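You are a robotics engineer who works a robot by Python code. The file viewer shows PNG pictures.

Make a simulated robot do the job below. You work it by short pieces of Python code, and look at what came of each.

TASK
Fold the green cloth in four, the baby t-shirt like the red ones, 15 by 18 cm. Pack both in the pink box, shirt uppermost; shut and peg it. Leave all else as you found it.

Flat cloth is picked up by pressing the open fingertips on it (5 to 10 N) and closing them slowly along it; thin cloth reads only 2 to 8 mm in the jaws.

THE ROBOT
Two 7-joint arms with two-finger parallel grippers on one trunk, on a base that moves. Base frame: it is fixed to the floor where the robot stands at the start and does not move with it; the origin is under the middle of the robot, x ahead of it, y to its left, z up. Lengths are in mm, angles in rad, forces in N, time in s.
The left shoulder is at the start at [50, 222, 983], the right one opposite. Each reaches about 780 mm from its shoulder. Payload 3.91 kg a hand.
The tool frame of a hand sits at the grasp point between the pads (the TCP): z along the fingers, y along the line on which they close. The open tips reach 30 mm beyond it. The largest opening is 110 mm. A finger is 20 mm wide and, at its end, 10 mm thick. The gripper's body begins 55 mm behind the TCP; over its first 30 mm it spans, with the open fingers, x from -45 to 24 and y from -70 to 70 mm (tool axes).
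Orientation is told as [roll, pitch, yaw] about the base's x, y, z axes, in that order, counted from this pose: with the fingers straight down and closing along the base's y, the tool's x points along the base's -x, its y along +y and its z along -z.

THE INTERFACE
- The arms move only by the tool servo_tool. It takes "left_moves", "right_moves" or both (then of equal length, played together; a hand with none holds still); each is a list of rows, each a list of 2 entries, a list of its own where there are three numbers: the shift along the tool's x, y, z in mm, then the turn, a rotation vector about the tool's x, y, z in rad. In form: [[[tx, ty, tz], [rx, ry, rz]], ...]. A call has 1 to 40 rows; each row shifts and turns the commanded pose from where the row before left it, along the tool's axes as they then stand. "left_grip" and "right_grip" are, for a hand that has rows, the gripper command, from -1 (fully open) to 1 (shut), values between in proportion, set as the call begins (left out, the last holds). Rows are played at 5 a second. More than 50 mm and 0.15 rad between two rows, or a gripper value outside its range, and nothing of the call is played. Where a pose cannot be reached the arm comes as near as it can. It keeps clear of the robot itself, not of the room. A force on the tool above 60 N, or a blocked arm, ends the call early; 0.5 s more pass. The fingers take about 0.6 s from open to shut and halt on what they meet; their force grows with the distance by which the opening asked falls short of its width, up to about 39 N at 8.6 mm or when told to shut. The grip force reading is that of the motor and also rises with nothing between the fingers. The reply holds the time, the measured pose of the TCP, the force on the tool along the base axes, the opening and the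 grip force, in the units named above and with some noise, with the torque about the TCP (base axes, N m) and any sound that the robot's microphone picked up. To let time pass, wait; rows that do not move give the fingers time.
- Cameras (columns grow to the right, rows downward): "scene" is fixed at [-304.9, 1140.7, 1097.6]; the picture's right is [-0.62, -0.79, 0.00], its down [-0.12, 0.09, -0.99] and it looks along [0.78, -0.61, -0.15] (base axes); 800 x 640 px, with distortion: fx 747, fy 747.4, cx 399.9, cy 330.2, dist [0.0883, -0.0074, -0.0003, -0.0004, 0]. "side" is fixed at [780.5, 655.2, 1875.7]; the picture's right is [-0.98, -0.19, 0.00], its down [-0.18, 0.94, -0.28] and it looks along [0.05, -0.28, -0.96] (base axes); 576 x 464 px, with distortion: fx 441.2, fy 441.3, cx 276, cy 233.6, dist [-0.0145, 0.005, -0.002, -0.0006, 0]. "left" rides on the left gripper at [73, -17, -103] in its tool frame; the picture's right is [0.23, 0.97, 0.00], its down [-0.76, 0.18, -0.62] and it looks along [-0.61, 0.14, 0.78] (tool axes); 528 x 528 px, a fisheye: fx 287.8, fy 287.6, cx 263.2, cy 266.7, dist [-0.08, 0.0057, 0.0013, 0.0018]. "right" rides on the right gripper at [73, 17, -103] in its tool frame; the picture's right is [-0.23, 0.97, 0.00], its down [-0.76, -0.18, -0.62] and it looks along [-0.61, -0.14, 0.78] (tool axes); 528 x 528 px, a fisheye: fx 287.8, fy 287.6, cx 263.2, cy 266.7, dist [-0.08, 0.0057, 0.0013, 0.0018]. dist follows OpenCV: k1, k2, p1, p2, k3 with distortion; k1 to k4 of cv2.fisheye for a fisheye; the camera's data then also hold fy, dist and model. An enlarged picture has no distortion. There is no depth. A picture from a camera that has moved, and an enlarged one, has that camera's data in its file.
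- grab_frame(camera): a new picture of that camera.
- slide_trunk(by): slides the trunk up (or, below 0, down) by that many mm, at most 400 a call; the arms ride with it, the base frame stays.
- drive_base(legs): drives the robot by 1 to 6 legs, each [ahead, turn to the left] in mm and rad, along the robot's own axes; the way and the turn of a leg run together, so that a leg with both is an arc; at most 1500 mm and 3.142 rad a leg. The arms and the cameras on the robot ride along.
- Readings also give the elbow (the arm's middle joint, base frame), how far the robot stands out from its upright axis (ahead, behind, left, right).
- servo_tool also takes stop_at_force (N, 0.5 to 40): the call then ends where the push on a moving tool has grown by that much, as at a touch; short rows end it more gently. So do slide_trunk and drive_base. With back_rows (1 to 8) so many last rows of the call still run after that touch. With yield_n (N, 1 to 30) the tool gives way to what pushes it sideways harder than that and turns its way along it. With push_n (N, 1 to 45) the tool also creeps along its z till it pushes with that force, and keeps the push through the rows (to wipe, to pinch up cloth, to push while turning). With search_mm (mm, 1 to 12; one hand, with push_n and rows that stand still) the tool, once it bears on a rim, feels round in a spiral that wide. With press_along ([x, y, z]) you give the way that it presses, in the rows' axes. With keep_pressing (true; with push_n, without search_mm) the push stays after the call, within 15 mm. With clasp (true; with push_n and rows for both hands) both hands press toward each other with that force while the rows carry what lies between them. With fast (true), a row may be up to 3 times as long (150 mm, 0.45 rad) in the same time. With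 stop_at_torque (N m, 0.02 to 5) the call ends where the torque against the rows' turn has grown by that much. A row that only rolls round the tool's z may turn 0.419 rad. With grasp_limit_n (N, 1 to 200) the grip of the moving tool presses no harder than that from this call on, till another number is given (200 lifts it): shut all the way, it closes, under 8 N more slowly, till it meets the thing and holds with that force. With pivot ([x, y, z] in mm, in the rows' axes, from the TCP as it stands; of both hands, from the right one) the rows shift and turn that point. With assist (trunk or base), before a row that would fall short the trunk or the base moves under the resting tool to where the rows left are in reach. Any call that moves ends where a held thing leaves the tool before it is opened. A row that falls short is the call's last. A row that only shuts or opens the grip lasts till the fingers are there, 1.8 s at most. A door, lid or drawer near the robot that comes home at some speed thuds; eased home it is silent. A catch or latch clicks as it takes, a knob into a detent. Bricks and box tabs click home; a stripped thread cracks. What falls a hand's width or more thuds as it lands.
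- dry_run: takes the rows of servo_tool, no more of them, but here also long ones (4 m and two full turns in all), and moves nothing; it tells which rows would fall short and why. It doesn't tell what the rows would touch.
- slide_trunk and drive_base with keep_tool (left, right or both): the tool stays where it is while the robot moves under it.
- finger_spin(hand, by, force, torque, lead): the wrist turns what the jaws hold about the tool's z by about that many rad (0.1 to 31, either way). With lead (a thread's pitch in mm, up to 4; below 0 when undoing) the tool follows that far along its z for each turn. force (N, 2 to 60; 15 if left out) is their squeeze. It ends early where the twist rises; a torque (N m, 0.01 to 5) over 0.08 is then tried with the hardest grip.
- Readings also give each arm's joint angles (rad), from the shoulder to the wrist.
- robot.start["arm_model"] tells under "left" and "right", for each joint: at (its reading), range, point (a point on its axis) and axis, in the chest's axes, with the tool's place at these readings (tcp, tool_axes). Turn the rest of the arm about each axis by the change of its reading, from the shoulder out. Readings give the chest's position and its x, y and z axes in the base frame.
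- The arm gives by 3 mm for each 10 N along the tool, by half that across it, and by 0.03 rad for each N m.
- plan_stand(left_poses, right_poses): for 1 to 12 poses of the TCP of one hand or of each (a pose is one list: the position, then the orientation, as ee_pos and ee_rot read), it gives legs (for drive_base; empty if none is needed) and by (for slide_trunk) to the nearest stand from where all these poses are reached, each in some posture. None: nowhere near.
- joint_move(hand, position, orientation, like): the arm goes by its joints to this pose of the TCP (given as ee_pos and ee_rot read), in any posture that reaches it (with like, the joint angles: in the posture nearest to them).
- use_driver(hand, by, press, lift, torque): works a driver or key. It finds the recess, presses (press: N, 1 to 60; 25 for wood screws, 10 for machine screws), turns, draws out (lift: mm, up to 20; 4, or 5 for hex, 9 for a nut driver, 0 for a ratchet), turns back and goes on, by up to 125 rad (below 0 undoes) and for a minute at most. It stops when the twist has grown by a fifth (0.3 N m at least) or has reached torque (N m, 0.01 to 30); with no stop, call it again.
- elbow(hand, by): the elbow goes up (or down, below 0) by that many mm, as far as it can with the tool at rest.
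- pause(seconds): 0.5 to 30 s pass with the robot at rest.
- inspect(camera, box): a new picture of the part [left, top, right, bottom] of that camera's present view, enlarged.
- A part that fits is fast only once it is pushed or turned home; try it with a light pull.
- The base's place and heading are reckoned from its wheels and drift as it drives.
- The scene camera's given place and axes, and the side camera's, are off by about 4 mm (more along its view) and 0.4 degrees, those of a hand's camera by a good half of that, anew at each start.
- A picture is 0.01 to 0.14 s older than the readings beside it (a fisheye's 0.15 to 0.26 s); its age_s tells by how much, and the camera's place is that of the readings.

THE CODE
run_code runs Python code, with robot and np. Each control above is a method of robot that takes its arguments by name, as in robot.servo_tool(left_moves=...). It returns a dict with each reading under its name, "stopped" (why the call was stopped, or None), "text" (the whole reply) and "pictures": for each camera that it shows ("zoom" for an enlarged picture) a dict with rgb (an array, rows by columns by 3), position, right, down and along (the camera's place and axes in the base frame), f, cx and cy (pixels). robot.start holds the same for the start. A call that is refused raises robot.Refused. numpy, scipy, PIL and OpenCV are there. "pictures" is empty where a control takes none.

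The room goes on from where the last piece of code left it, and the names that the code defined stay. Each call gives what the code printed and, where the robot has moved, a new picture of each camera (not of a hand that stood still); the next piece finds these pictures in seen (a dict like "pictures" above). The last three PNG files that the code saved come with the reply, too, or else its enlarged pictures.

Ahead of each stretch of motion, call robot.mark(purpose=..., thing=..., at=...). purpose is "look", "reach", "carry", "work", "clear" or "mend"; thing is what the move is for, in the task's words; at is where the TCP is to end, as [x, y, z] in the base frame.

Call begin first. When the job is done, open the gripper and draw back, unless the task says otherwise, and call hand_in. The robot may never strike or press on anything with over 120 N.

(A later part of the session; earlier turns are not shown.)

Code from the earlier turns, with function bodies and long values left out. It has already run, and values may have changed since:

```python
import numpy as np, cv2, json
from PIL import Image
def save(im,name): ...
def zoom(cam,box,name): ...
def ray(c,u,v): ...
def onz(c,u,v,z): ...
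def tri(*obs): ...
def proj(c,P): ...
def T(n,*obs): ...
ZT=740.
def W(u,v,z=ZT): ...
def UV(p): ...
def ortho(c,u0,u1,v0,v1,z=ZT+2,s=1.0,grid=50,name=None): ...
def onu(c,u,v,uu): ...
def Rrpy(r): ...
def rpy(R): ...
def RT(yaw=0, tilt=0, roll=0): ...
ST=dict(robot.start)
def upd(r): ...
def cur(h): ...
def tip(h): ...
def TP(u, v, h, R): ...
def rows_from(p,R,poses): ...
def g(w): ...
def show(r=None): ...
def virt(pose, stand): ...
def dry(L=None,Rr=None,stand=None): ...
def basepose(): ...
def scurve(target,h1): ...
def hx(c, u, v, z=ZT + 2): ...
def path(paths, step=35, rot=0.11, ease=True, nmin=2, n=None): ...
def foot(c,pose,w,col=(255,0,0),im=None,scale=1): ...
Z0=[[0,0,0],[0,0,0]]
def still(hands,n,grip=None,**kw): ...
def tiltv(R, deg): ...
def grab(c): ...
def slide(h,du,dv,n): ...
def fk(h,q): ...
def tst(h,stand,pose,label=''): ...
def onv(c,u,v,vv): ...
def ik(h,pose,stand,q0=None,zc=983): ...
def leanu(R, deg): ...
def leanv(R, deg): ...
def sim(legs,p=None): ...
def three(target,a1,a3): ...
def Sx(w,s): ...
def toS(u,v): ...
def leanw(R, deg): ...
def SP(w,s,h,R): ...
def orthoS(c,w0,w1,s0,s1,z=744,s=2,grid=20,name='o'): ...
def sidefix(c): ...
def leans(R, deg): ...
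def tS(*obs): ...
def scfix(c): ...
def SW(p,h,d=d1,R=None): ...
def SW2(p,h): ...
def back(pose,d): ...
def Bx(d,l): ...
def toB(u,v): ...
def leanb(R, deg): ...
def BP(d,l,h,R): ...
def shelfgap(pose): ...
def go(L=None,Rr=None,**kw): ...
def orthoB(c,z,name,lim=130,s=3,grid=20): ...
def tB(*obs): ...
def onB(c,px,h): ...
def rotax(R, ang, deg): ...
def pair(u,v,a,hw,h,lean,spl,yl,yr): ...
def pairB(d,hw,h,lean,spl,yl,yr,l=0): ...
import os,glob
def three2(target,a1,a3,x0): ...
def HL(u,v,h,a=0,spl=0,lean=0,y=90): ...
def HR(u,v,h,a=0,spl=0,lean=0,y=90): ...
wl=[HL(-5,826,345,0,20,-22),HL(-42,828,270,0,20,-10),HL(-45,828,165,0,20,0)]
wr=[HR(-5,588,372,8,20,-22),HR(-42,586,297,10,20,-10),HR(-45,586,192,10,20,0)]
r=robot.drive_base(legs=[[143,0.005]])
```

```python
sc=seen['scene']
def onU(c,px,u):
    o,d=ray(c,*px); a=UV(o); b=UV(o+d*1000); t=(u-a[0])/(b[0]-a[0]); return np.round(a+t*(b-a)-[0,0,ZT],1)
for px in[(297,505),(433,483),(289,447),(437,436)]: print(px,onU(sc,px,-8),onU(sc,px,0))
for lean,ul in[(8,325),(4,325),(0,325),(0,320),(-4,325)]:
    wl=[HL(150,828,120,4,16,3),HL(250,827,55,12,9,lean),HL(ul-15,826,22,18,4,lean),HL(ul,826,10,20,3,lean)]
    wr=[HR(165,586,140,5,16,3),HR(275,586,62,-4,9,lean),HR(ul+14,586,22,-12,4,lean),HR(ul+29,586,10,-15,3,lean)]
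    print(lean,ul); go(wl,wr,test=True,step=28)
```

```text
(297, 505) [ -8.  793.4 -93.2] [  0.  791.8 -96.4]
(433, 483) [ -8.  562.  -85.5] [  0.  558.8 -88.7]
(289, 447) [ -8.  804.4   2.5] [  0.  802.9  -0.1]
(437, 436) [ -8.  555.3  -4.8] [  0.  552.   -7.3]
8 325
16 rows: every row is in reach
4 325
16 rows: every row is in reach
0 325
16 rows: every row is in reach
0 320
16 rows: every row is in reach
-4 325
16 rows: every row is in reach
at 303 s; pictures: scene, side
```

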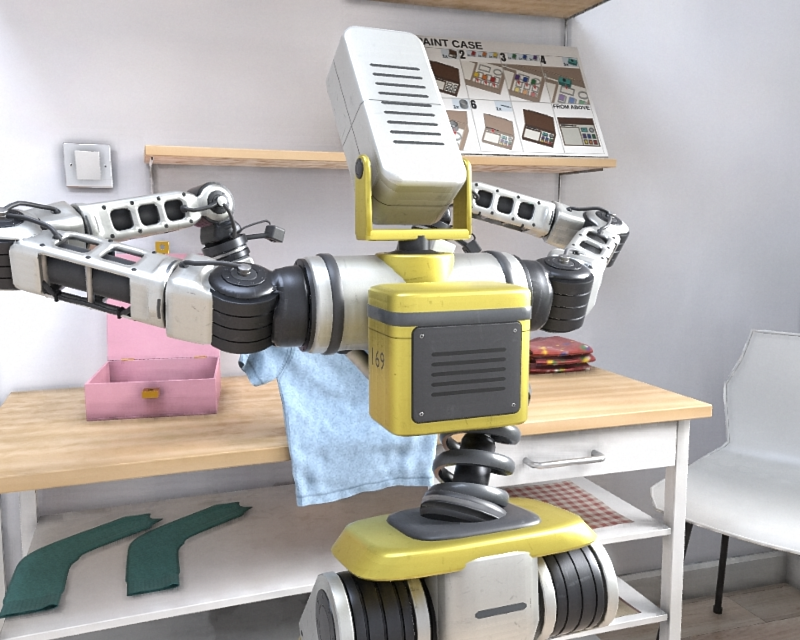

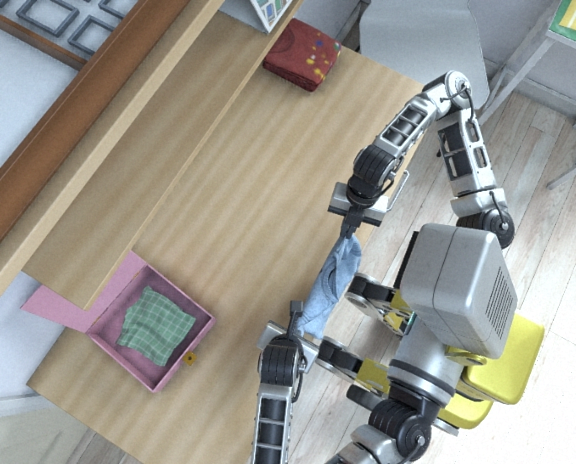

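```python
lean=12; ul=308
wl=[HL(150,828,118,4,16,4),HL(235,828,55,12,9,lean),HL(ul-18,828,22,18,4,lean),HL(ul,828,11,20,3,lean)]
wr=[HR(163,586,134,5,16,4),HR(255,586,60,-4,9,lean),HR(ul+4,586,22,-12,4,lean),HR(ul+22,586,11,-15,3,lean)]
robot.mark(purpose='mend',thing='baby t-shirt: lay it flat again',at=[float(x) for x in wl[-1][0]])
r=go(wl,wr,step=26)
```

```text
t 307.1 stopped: None
left tip [307.5 828.2  10.4] rpy [ 12.    2.9 110.4] F [1.2, 1.1, 1.0] w 2.9 gf 38.9 elb [  89.4  981.1 1000. ]
right tip [329.4 586.   11.4] rpy [12.1 -3.  74.4] F [-0.5, -1.0, 2.5] w 3.2 gf 30.5 elb [101.6 461.  980. ]
base [-242.7  675.3] 0.1 chest z 985.1
['stops so far: 2']
at 307 s; pictures: scene, right, left, side
```

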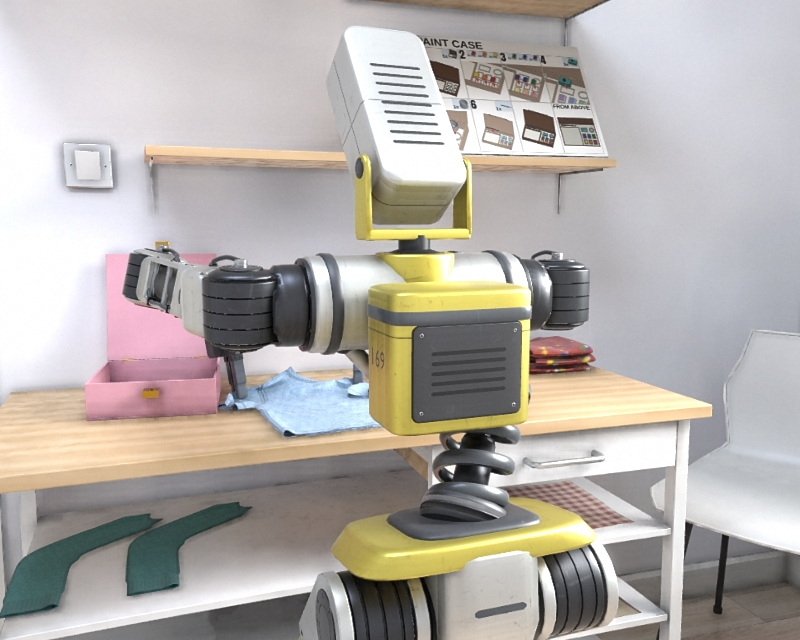

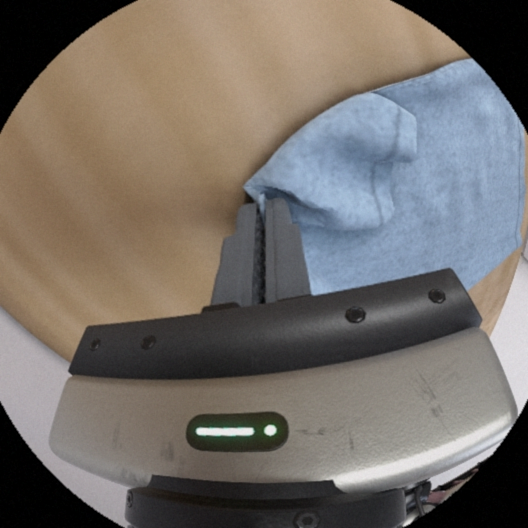

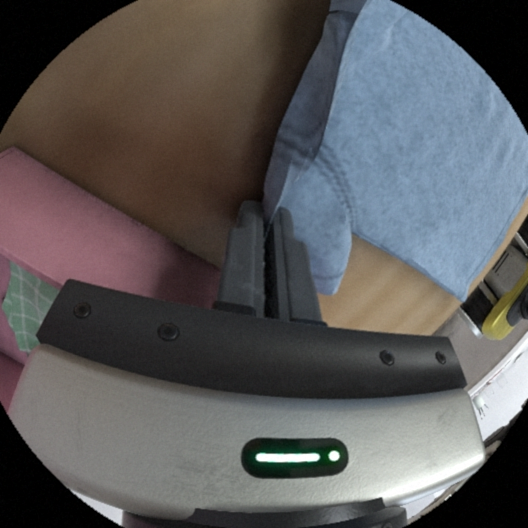

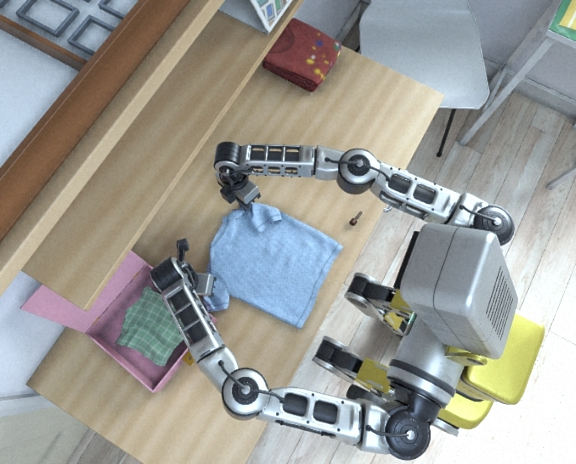

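```python
zd=zoom('side',[170,175,360,345],'zd')
ortho(sidefix(zd),0,420,480,900,z=ZT+4,s=2,grid=20,name='o1')
zoom('scene',[200,345,380,450],'zs'); os.remove('zd.png'); zoom('left',[220,0,440,320],'zl')
```

```text
at 307 s; pictures: o1.png, zs.png, zl.png
```

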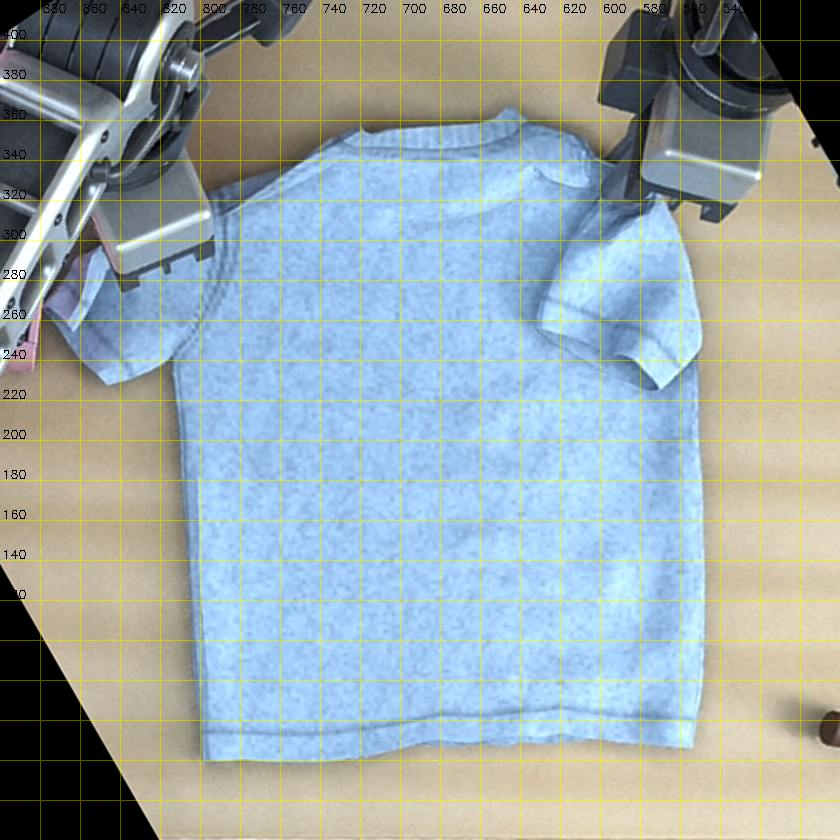

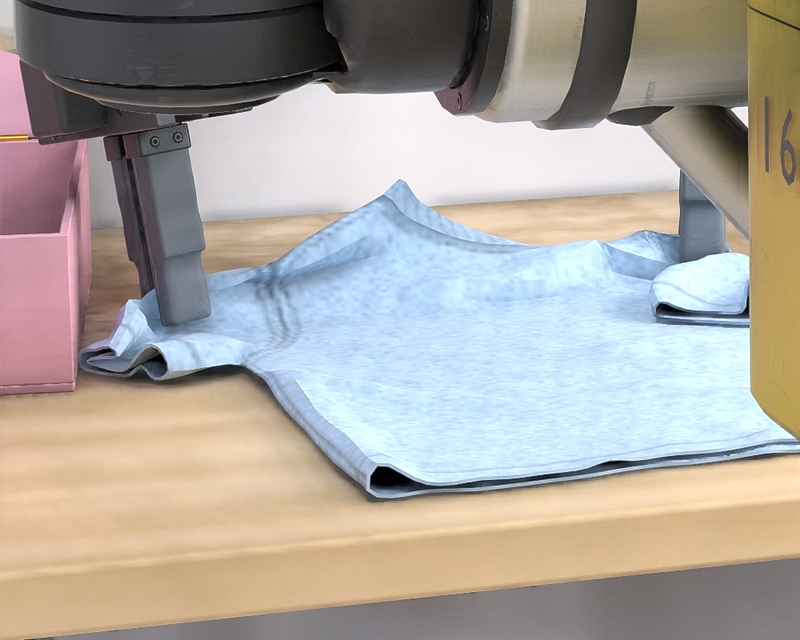

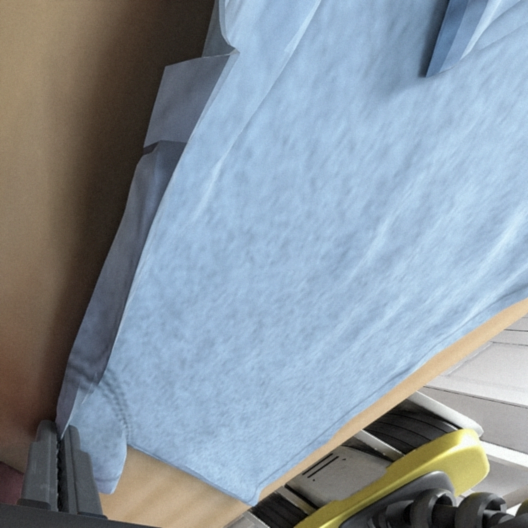

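```python
def VL(u,v,h,yaw=0,lv=0,lu=0): return TP(u,v,h,rotax(rotax(RT(yaw),90,lv),0,lu))
wl=[HL(314,826,45,20,3,10),HL(270,800,100,0,3,0),VL(130,700,110,40),VL(62,580,65,5),VL(58,566,32,0)]
wr=[HR(336,586,42,-15,3,10),HR(325,590,60,-10,2,6),HR(295,604,58,-4,0,0),HR(275,615,48,0,0,0),HR(271,618,38,0,0,0)]
go(wl,wr,test=True)
robot.mark(purpose='reach',thing='baby t-shirt: right sleeve and right hem corner',at=[float(x) for x in wr[-1][0]])
r=still(['left','right'],2,grip=g(24))
r=go(wl,wr,lg=g(36),rg=g(58))
```

```text
24 rows: every row is in reach
t 308.2 stopped: None
left tip [307.6 828.5  10.6] rpy [ 11.9   2.9 110.4] F [1.6, 1.5, 1.0] w 23.8 gf 0.1 elb [  89.1  982.  1000. ]
right tip [330.4 585.5  10.3] rpy [12.1 -3.  74.4] F [-0.2, -1.3, 0.4] w 24.1 gf 0.1 elb [100.9 462.8 979. ]
base [-242.7  675.3] 0.1 chest z 985.0
['stops so far: 2']
t 313.5 stopped: None
left tip [ 59.  565.   32.7] rpy [ 0.2  0.3 -0. ] F [1.2, 0.5, 0.0] w 36.0 gf 0.0 elb [  90.8  847.3 1041.9]
right tip [270.5 618.6  38.5] rpy [-0.1 -0.1 90.1] F [-0.3, -0.1, 1.3] w 58.0 gf 0.0 elb [  92.6  391.3 1014. ]
base [-242.7  675.3] 0.1 chest z 983.8
['stops so far: 2']
at 313 s; pictures: scene, right, left, side
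```

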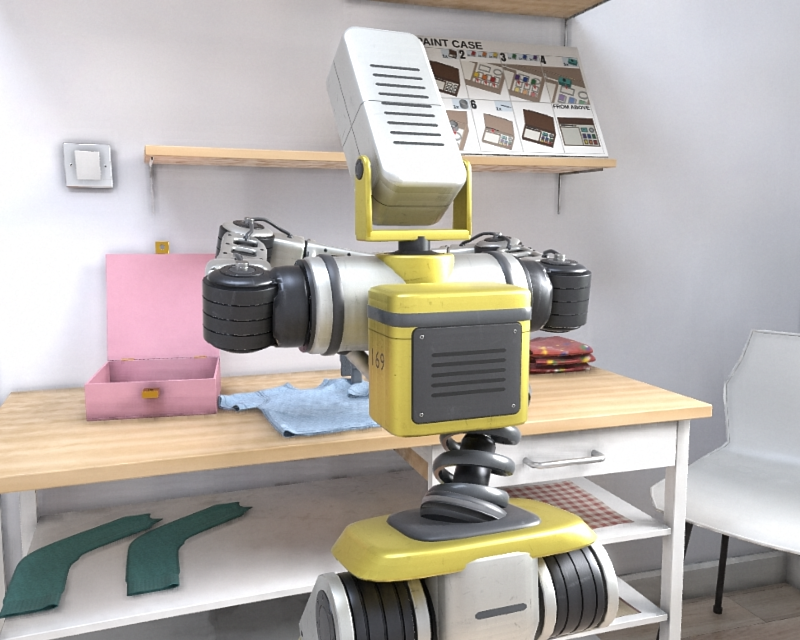

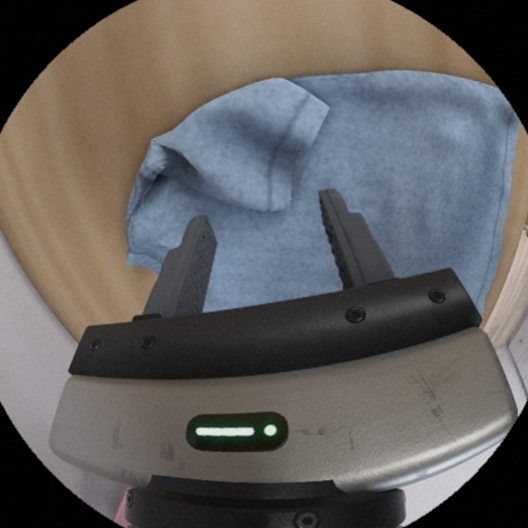

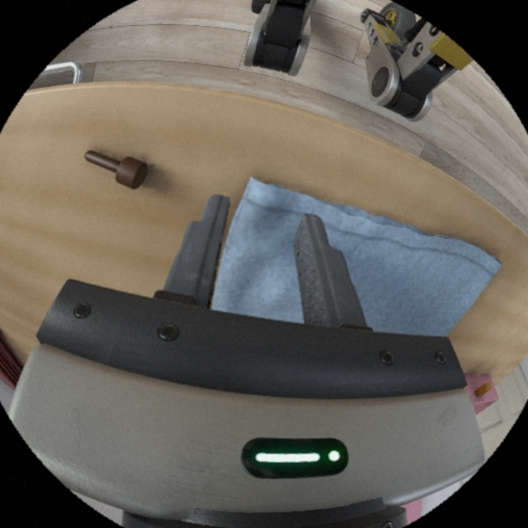

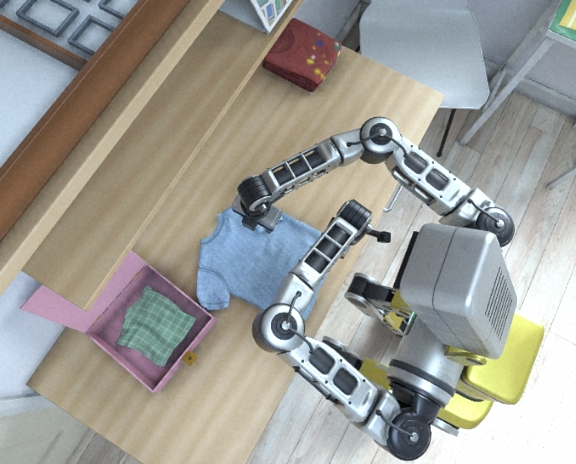

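```python
cr=seen['right']; cl=seen['left']
zr=zoom('right',[120,50,380,310],'zr'); zl=zoom('left',[180,140,360,320],'zl')
gR=HR(271,618,7); gL=VL(58,565,3)
save(np.hstack([foot(zr,gR,58),foot(zl,gL,36)]),'zr.png'); os.remove('zl.png')
ortho(cr,20,400,520,760,z=ZT+8,s=2,grid=20,name='o1'); a=np.array(Image.open('o1.png'))
ortho(cl,20,400,520,840,z=ZT+4,s=2,grid=20,name='o1'); b=np.array(Image.open('o1.png')); save(np.hstack([a,b]),'o1.png')
zoom('scene',[200,345,380,450],'zs')
```

```text
at 313 s; pictures: zr.png, o1.png, zs.png
```

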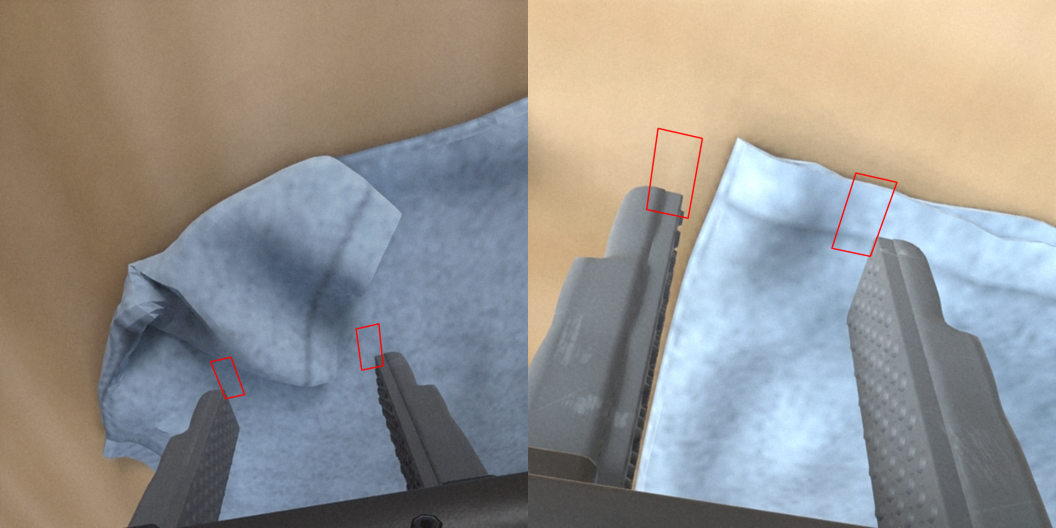

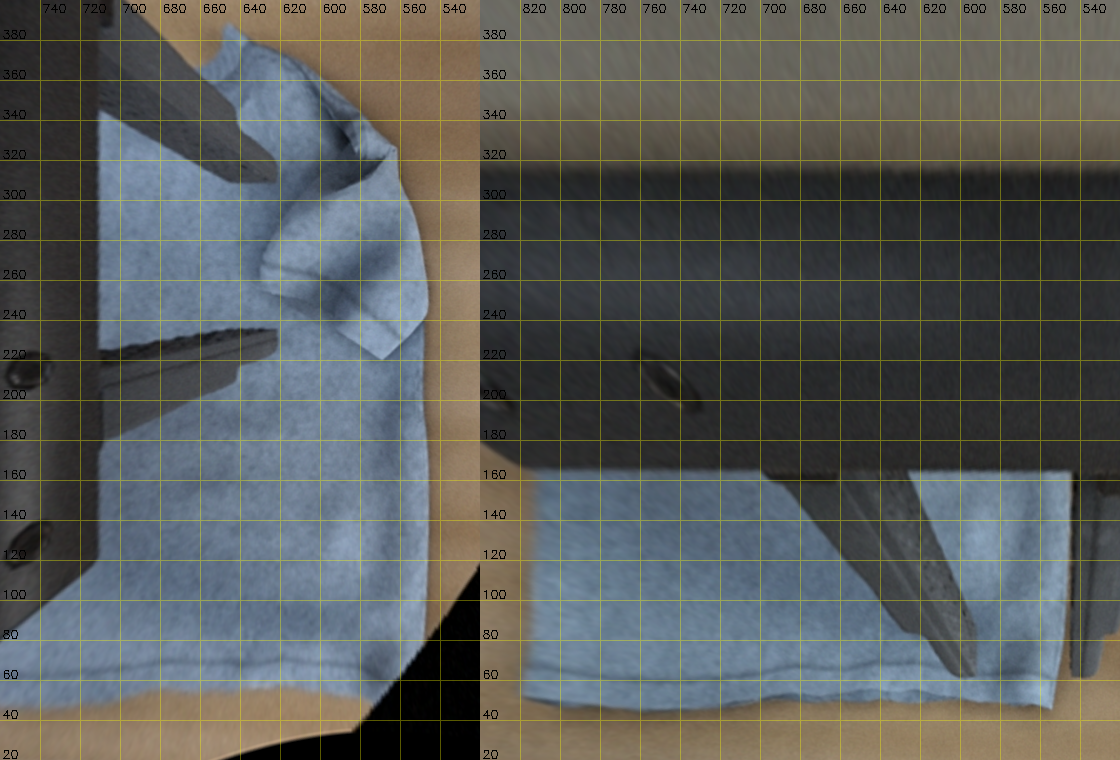

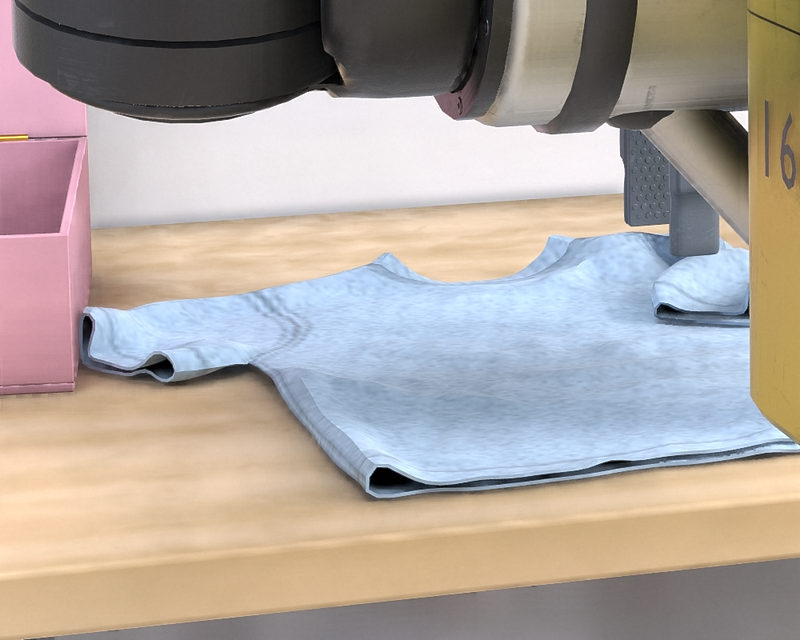

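```python
gR=HR(272,613,6.5); gL=VL(60,565,3.5)
robot.mark(purpose='work',thing='baby t-shirt: pinch right sleeve and hem corner',at=[float(x) for x in gR[0]])
r=go([gL],[gR],step=14)
r=robot.servo_tool(right_moves=[Z0]*2,right_grip=1); show(r)
r=still(['left'],2,grip=1,push_n=8)
```

```text
t 314.6 stopped: None
left tip [ 60.  564.7   4. ] rpy [-0.1 -0.2  0.1] F [0.4, 0.9, 0.0] w 36.0 gf 0.0 elb [  92.8  844.8 1027. ]
right tip [272.4 612.9   6.3] rpy [-0.1 -0.1 90.1] F [0.4, -0.7, 0.7] w 58.0 gf 0.1 elb [ 93.6 388.5 998. ]
base [-242.7  675.3] 0.1 chest z 983.8
['stops so far: 2']
t 316.9 stopped: None
left tip [ 60.2 564.8   3.8] rpy [-0.1 -0.2  0.1] F [0.3, 1.1, 0.1] w 36.0 gf 0.0 elb [  92.8  844.8 1027. ]
right tip [271.6 613.3   6.8] rpy [-0.   0.4 90.1] F [1.4, -0.2, 0.6] w 3.8 gf 38.8 elb [ 94.2 389.7 999. ]
base [-242.7  675.3] 0.1 chest z 983.8
t 318.5 stopped: None
left tip [ 60.4 565.3   2.4] rpy [ 0.1 -0.3  0.1] F [1.1, 2.0, 7.5] w 3.2 gf 39.4 elb [  93.1  843.8 1026. ]
right tip [271.4 613.3   6.7] rpy [-0.   0.4 90.1] F [1.4, -0.2, 0.6] w 3.8 gf 38.7 elb [ 94.2 389.7 999. ]
base [-242.7  675.3] 0.1 chest z 983.7
['stops so far: 2']
at 319 s; pictures: scene, right, left, side
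```

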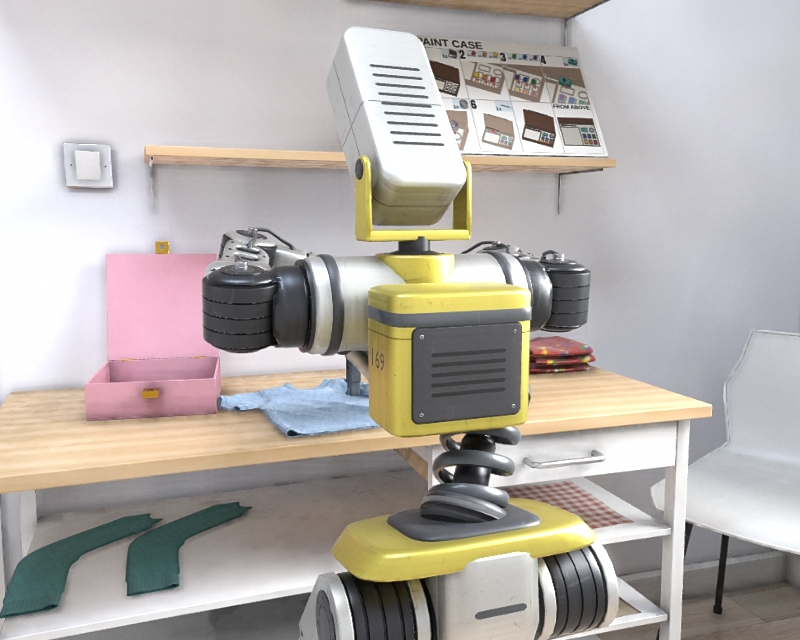

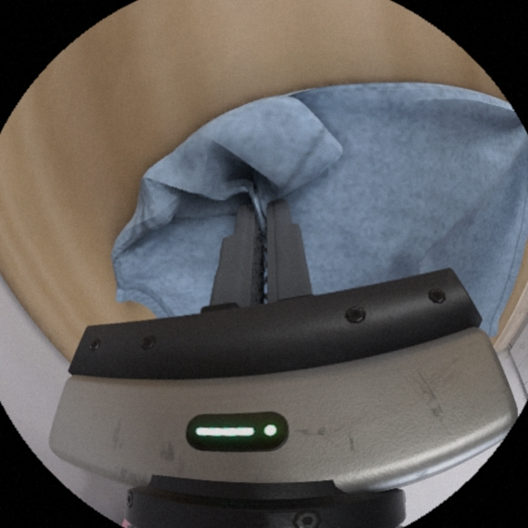

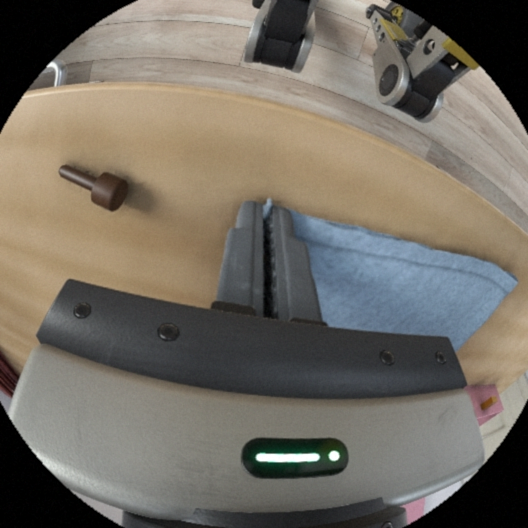

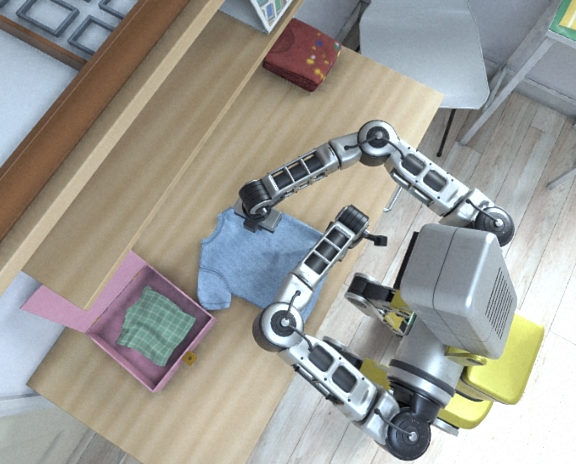

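```python
wl=[VL(60,570,18,0,4),VL(60,582,34,0,12)]
wr=[HR(272,620,24,-2),HR(277,642,46,-8)]
robot.mark(purpose='work',thing='baby t-shirt: fold the right side in',at=[float(x) for x in wr[-1][0]])
r=go(wl,wr,step=16)
zd=zoom('side',[170,175,360,345],'zd')
ortho(sidefix(zd),0,420,480,900,z=ZT+4,s=2,grid=20,name='o1'); os.remove('zd.png')
zoom('scene',[200,345,380,450],'zs')
```

```text
t 319.8 stopped: None
left tip [ 59.9 581.4  30.9] rpy [-12.1   0.   -0.2] F [1.6, 0.6, -2.3] w 2.9 gf 39.1 elb [  97.6  910.9 1029. ]
right tip [277.3 642.   45.8] rpy [ 0.2 -0.2 81.8] F [0.7, -1.6, 1.0] w 3.8 gf 39.0 elb [  96.9  416.  1016. ]
base [-242.7  675.3] 0.1 chest z 983.7
['stops so far: 2']
at 320 s; pictures: scene, right, left, side, o1.png, zs.png
```

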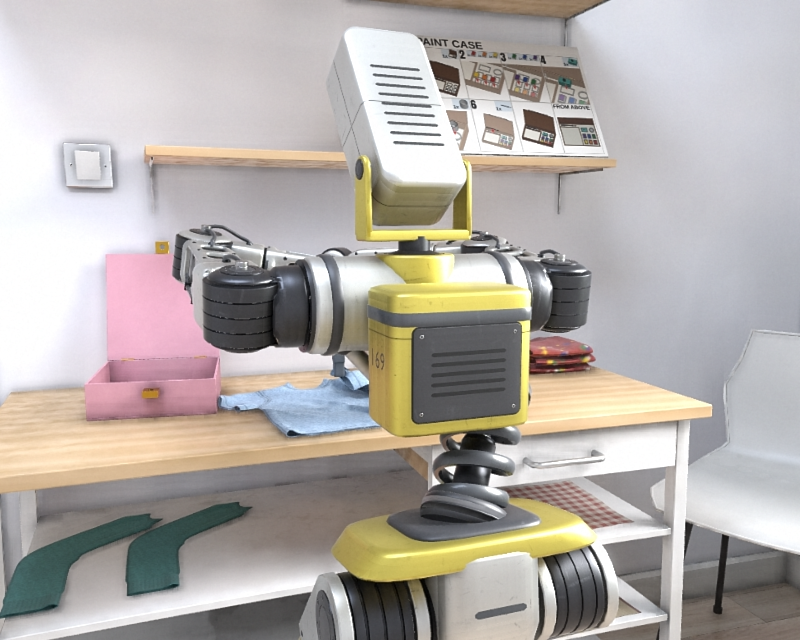

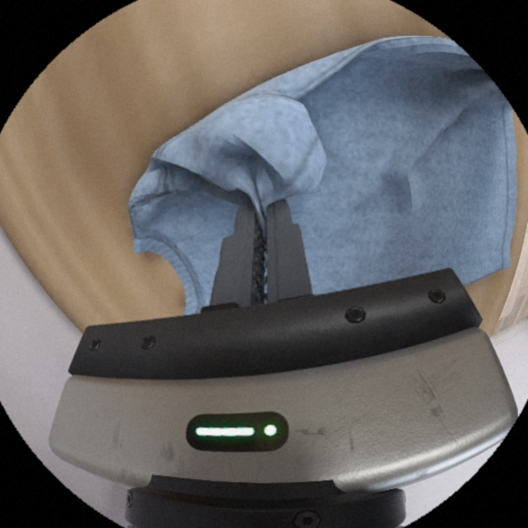

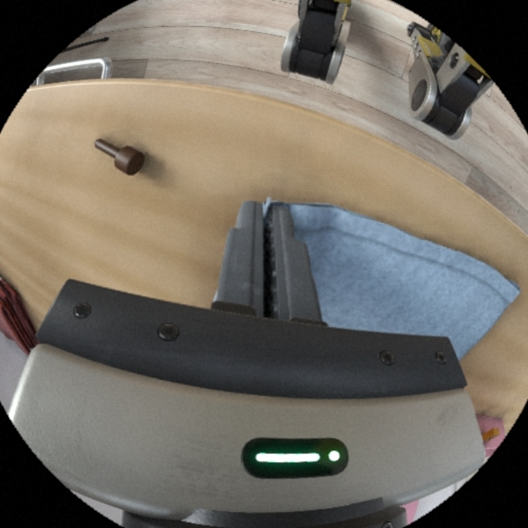

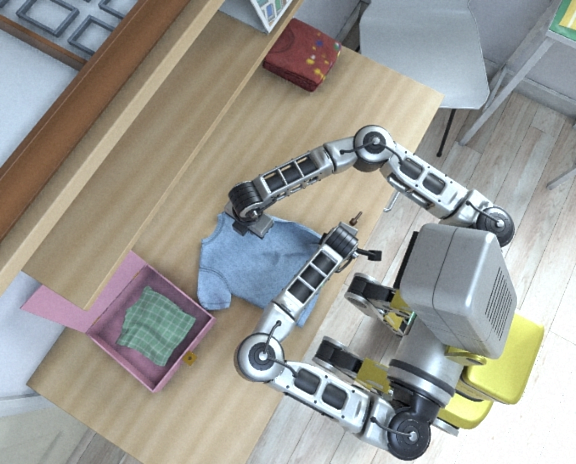

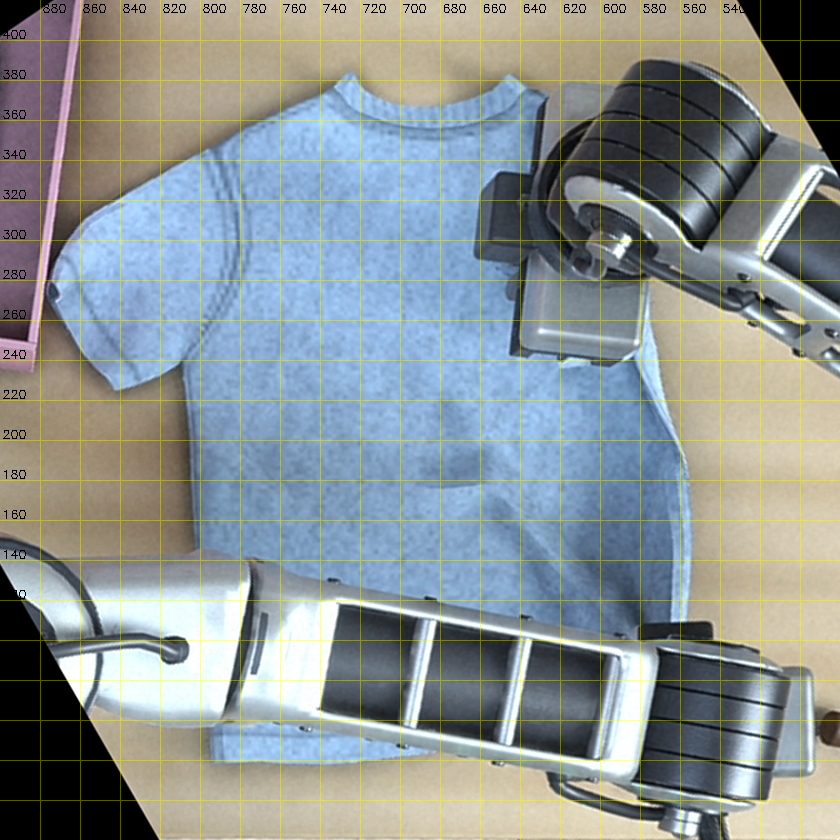

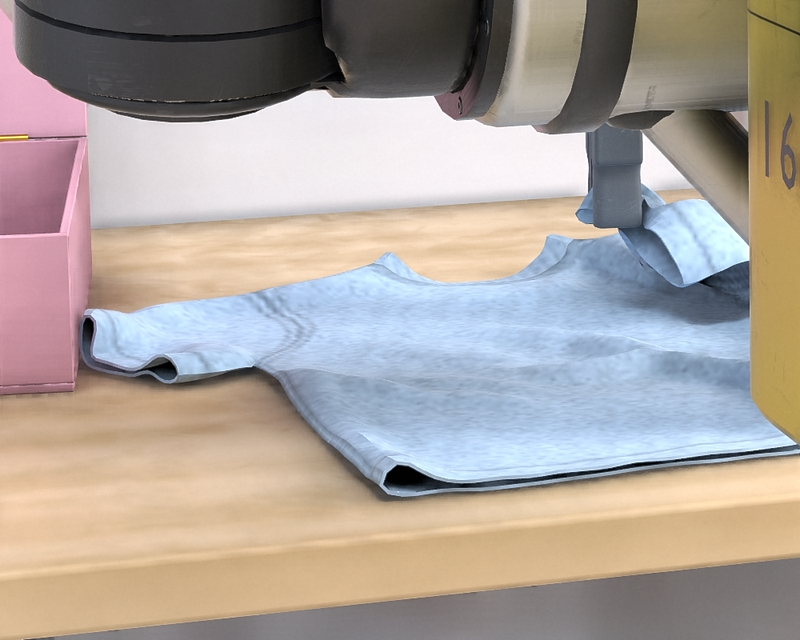

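```python
wl=[VL(60,597,31,0,24),VL(60,611,24,0,34),VL(60,619,15,0,40)]
wr=[HR(285,678,44,-15),HR(291,706,32,-21),HR(293,719,19,-24)]
robot.mark(purpose='work',thing='baby t-shirt: fold the right side in',at=[float(x) for x in wr[-1][0]])
r=go(wl,wr,step=16)
zd=zoom('side',[170,175,360,345],'zd')
ortho(sidefix(zd),0,420,480,900,z=ZT+6,s=2,grid=20,name='o1'); os.remove('zd.png')
zoom('scene',[200,345,380,450],'zs')
```

```text
t 321.7 stopped: None
left tip [ 59.3 619.4  14.9] rpy [-40.   -0.1   0.1] F [1.1, 0.4, 0.4] w 2.9 gf 38.7 elb [  61.4 1047.6  961. ]
right tip [293.7 718.7  19.3] rpy [-0.2  0.1 66.3] F [-0.3, -0.5, -0.1] w 3.8 gf 39.2 elb [ 95.5 509.6 996. ]
base [-242.7  675.3] 0.1 chest z 983.8
['stops so far: 2']
at 323 s; pictures: scene, right, left, side, o1.png, zs.png
```

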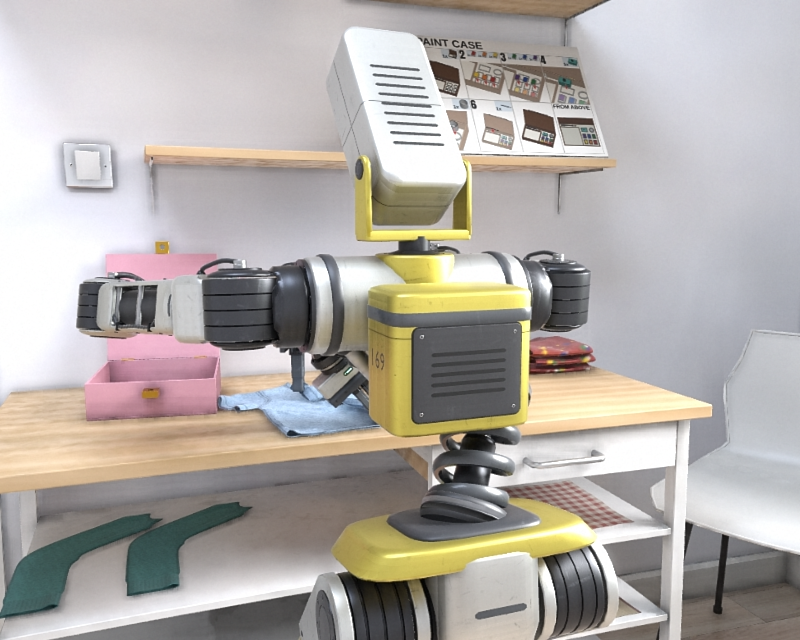

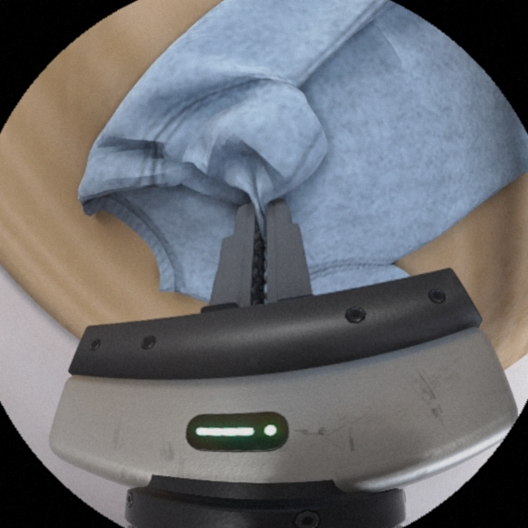

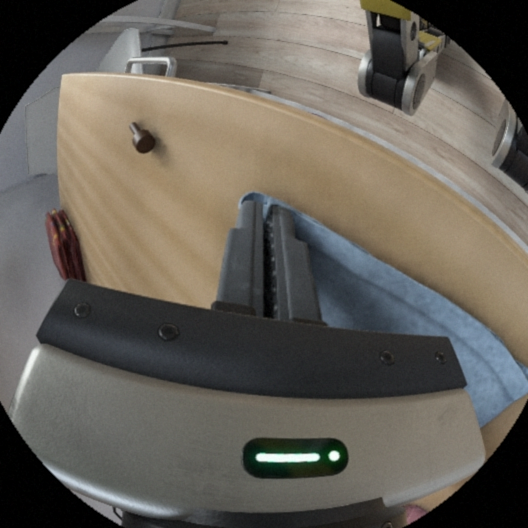

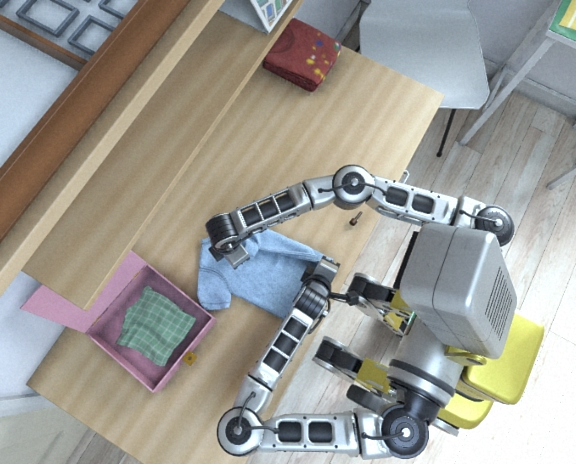

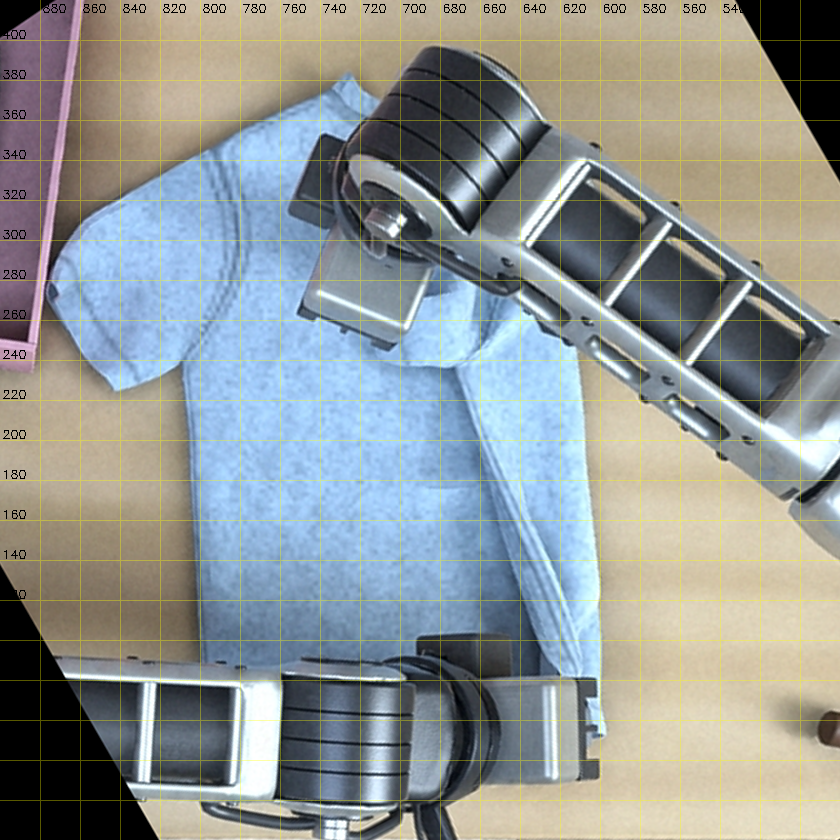

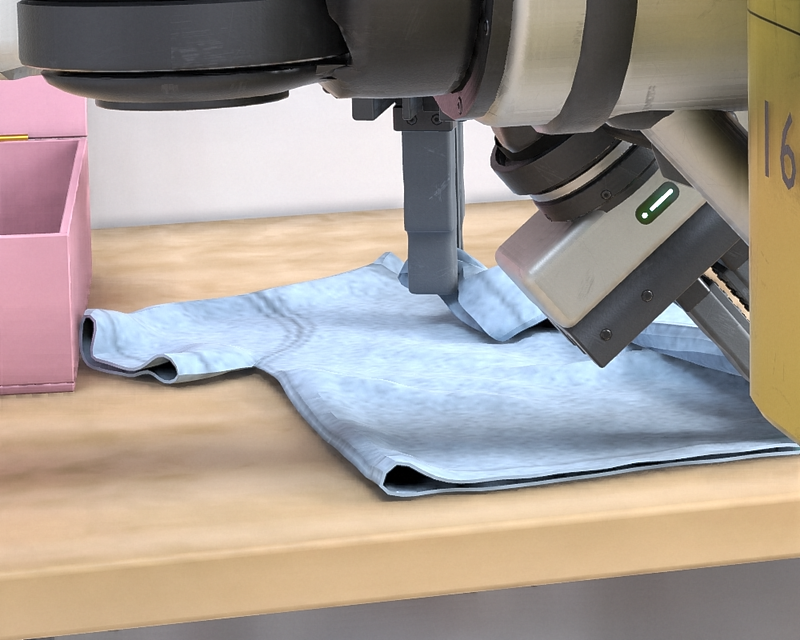

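```python
wl=[VL(60,619,8.6,0,40)]; wr=[HR(293,709,2.2,-22)]
robot.mark(purpose='work',thing='baby t-shirt: slide it clear of the box',at=[float(x) for x in HR(293,657,2.2,-22)[0]])
r=go(wl,wr,step=8)
fl,fr=ST['left_ft_force'][2],ST['right_ft_force'][2]
if 2<fl<14 and 2<fr<14:
    dl=W(60,575,0)-W(60,619,0); dr=W(293,657,0)-W(293,709,0)
    Rl=cur('left')[1]; Rr_=cur('right')[1]; fr_=[0.12,0.24,0.28,0.24,0.12]
    r=robot.servo_tool(left_moves=[[list(map(float,Rl.T@dl*f)),[0,0,0]] for f in fr_],right_moves=[[list(map(float,Rr_.T@dr*f)),[0,0,0]] for f in fr_]); show(r)
zd=zoom('side',[170,175,360,345],'zd')
ortho(sidefix(zd),0,420,480,900,z=ZT+6,s=2,grid=20,name='o1'); os.remove('zd.png')
```

```text
t 323.6 stopped: None
left tip [ 60.1 619.2  11.4] rpy [-40.5   0.    0.1] F [2.7, 0.9, 7.5] w 2.9 gf 39.1 elb [  61.4 1047.6  960. ]
right tip [293.  710.    4.6] rpy [ 0.1 -0.3 67.8] F [1.3, -0.8, 5.6] w 3.8 gf 39.0 elb [ 98.7 497.  990. ]
base [-242.8  675.4] 0.1 chest z 985.1
['stops so far: 2']
t 325.2 stopped: None
left tip [ 60.1 575.6  11.4] rpy [-40.5   0.1   0.1] F [2.6, 3.9, 5.5] w 2.9 gf 39.0 elb [  80.7 1003.4  954. ]
right tip [292.7 657.8   4.7] rpy [ 0.1 -0.3 67.8] F [2.4, 1.0, 4.2] w 3.8 gf 38.9 elb [101.4 442.9 994. ]
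base [-242.7  675.3] 0.1 chest z 984.9
at 325 s; pictures: scene, right, left, side, o1.png
```

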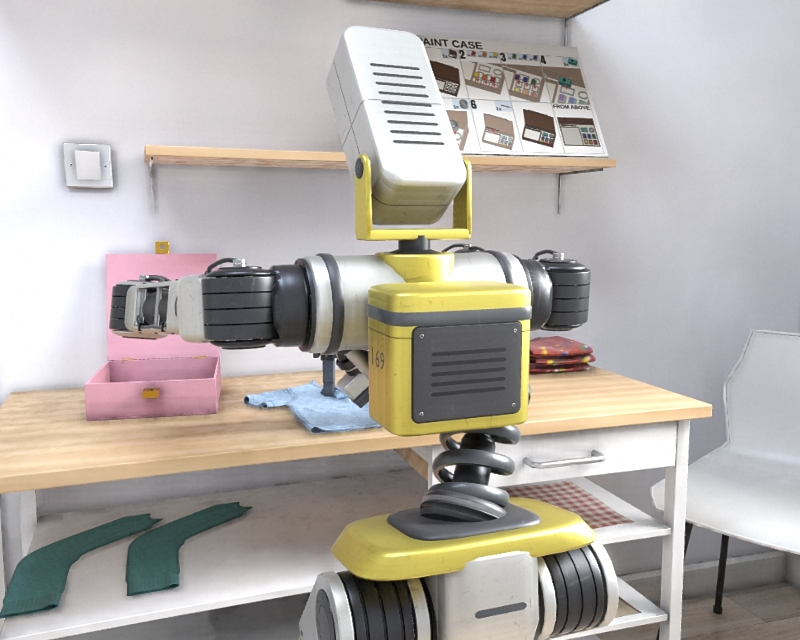

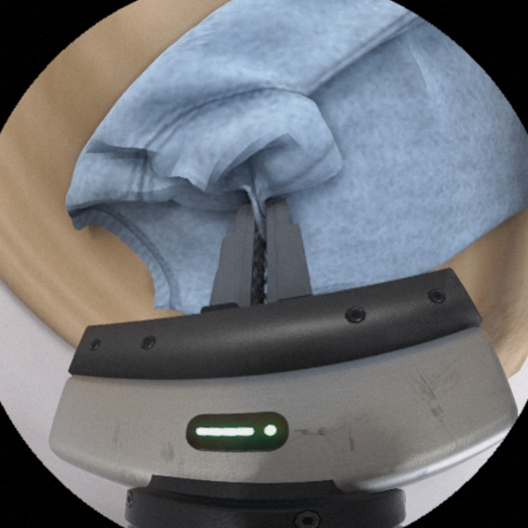

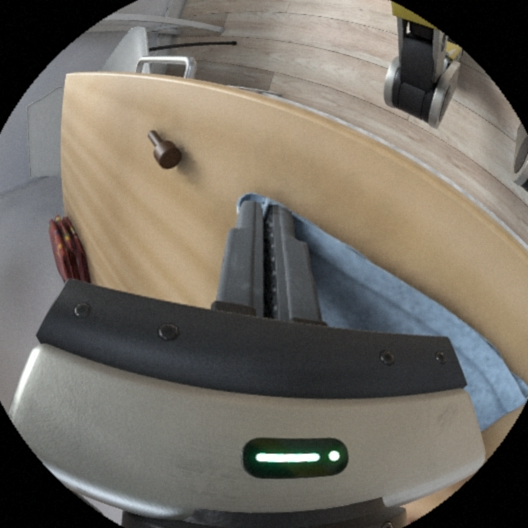

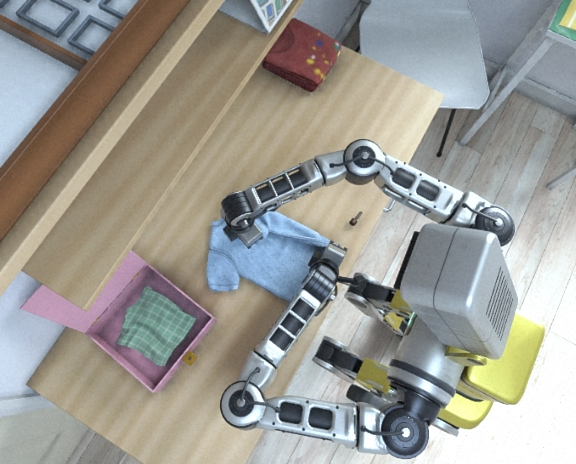

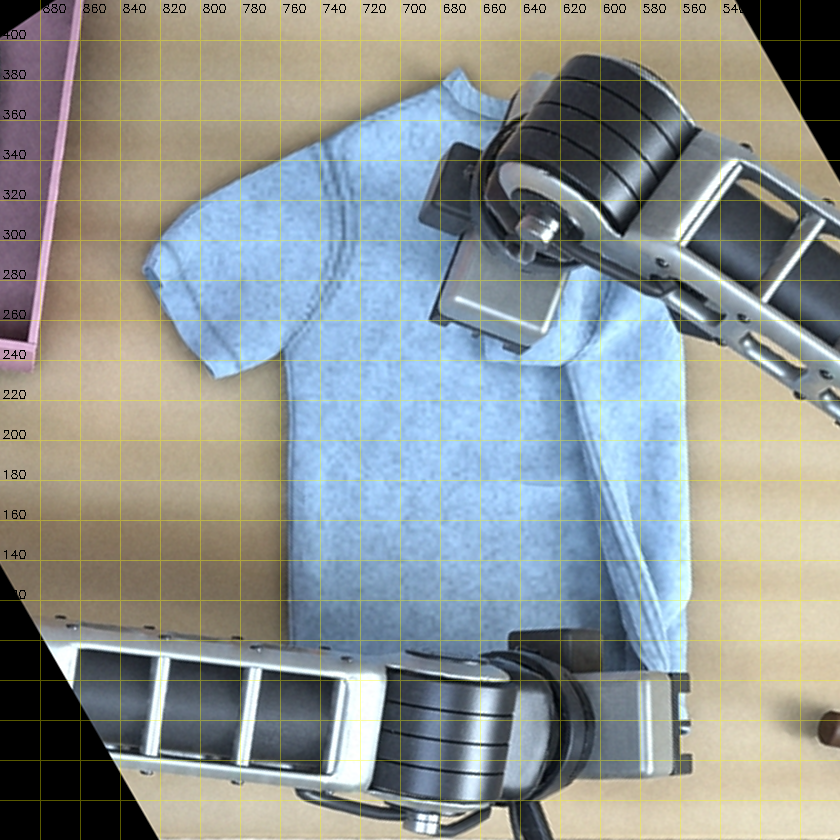

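```python
robot.mark(purpose='clear',thing='baby t-shirt',at=[float(x) for x in VL(60,640,30,0,38)[0]])
wl=[VL(60,579,17,0,40)]; wr=[HR(293,659,9,-22)]
r=go(wl,wr,lg=g(12),rg=g(50),n=3)
wl=[VL(60,610,19,0,40),VL(60,640,28,0,38),VL(85,720,80,35,18),VL(170,810,100,100,4),VL(260,820,80,160,0),VL(285,813,42,180,0)]
wr=[HR(293,659,28,-22),HR(290,655,50,-16),VL(270,625,85,-262),VL(190,620,100,-228),VL(90,700,75,-194),VL(58,744,32,-180)]
ok=go(wl,wr,test=True,rot=0.13)
if ok:
    robot.mark(purpose='reach',thing='baby t-shirt: left sleeve and left hem corner',at=[float(x) for x in wl[-1][0]])
    r=go(wl,wr,rot=0.13)
```

```text
t 326.1 stopped: None
left tip [ 59.9 578.1  14.7] rpy [-39.9   0.2  -0. ] F [1.7, -0.2, -0.7] w 11.9 gf 0.1 elb [  81.3 1004.7  958. ]
right tip [293.5 657.9   6.4] rpy [ 0.1  0.2 67.9] F [0.5, -0.4, 0.0] w 50.2 gf 0.0 elb [101.4 446.1 995. ]
base [-242.7  675.3] 0.1 chest z 984.7
['stops so far: 2']
34 rows: every row is in reach
t 333.5 stopped: None
left tip [286.  813.2  42.6] rpy [  -0.1    0.  -179.7] F [0.9, 1.3, -0.3] w 11.9 gf 0.1 elb [  75.3 1003.7 1050.9]
right tip [ 56.3 744.8  31. ] rpy [   0.1    0.3 -180. ] F [0.1, -0.3, 0.6] w 50.2 gf 0.0 elb [  99.3  461.2 1017. ]
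base [-242.7  675.3] 0.1 chest z 985.1
['stops so far: 2']
at 333 s; pictures: scene, right, left, side
```

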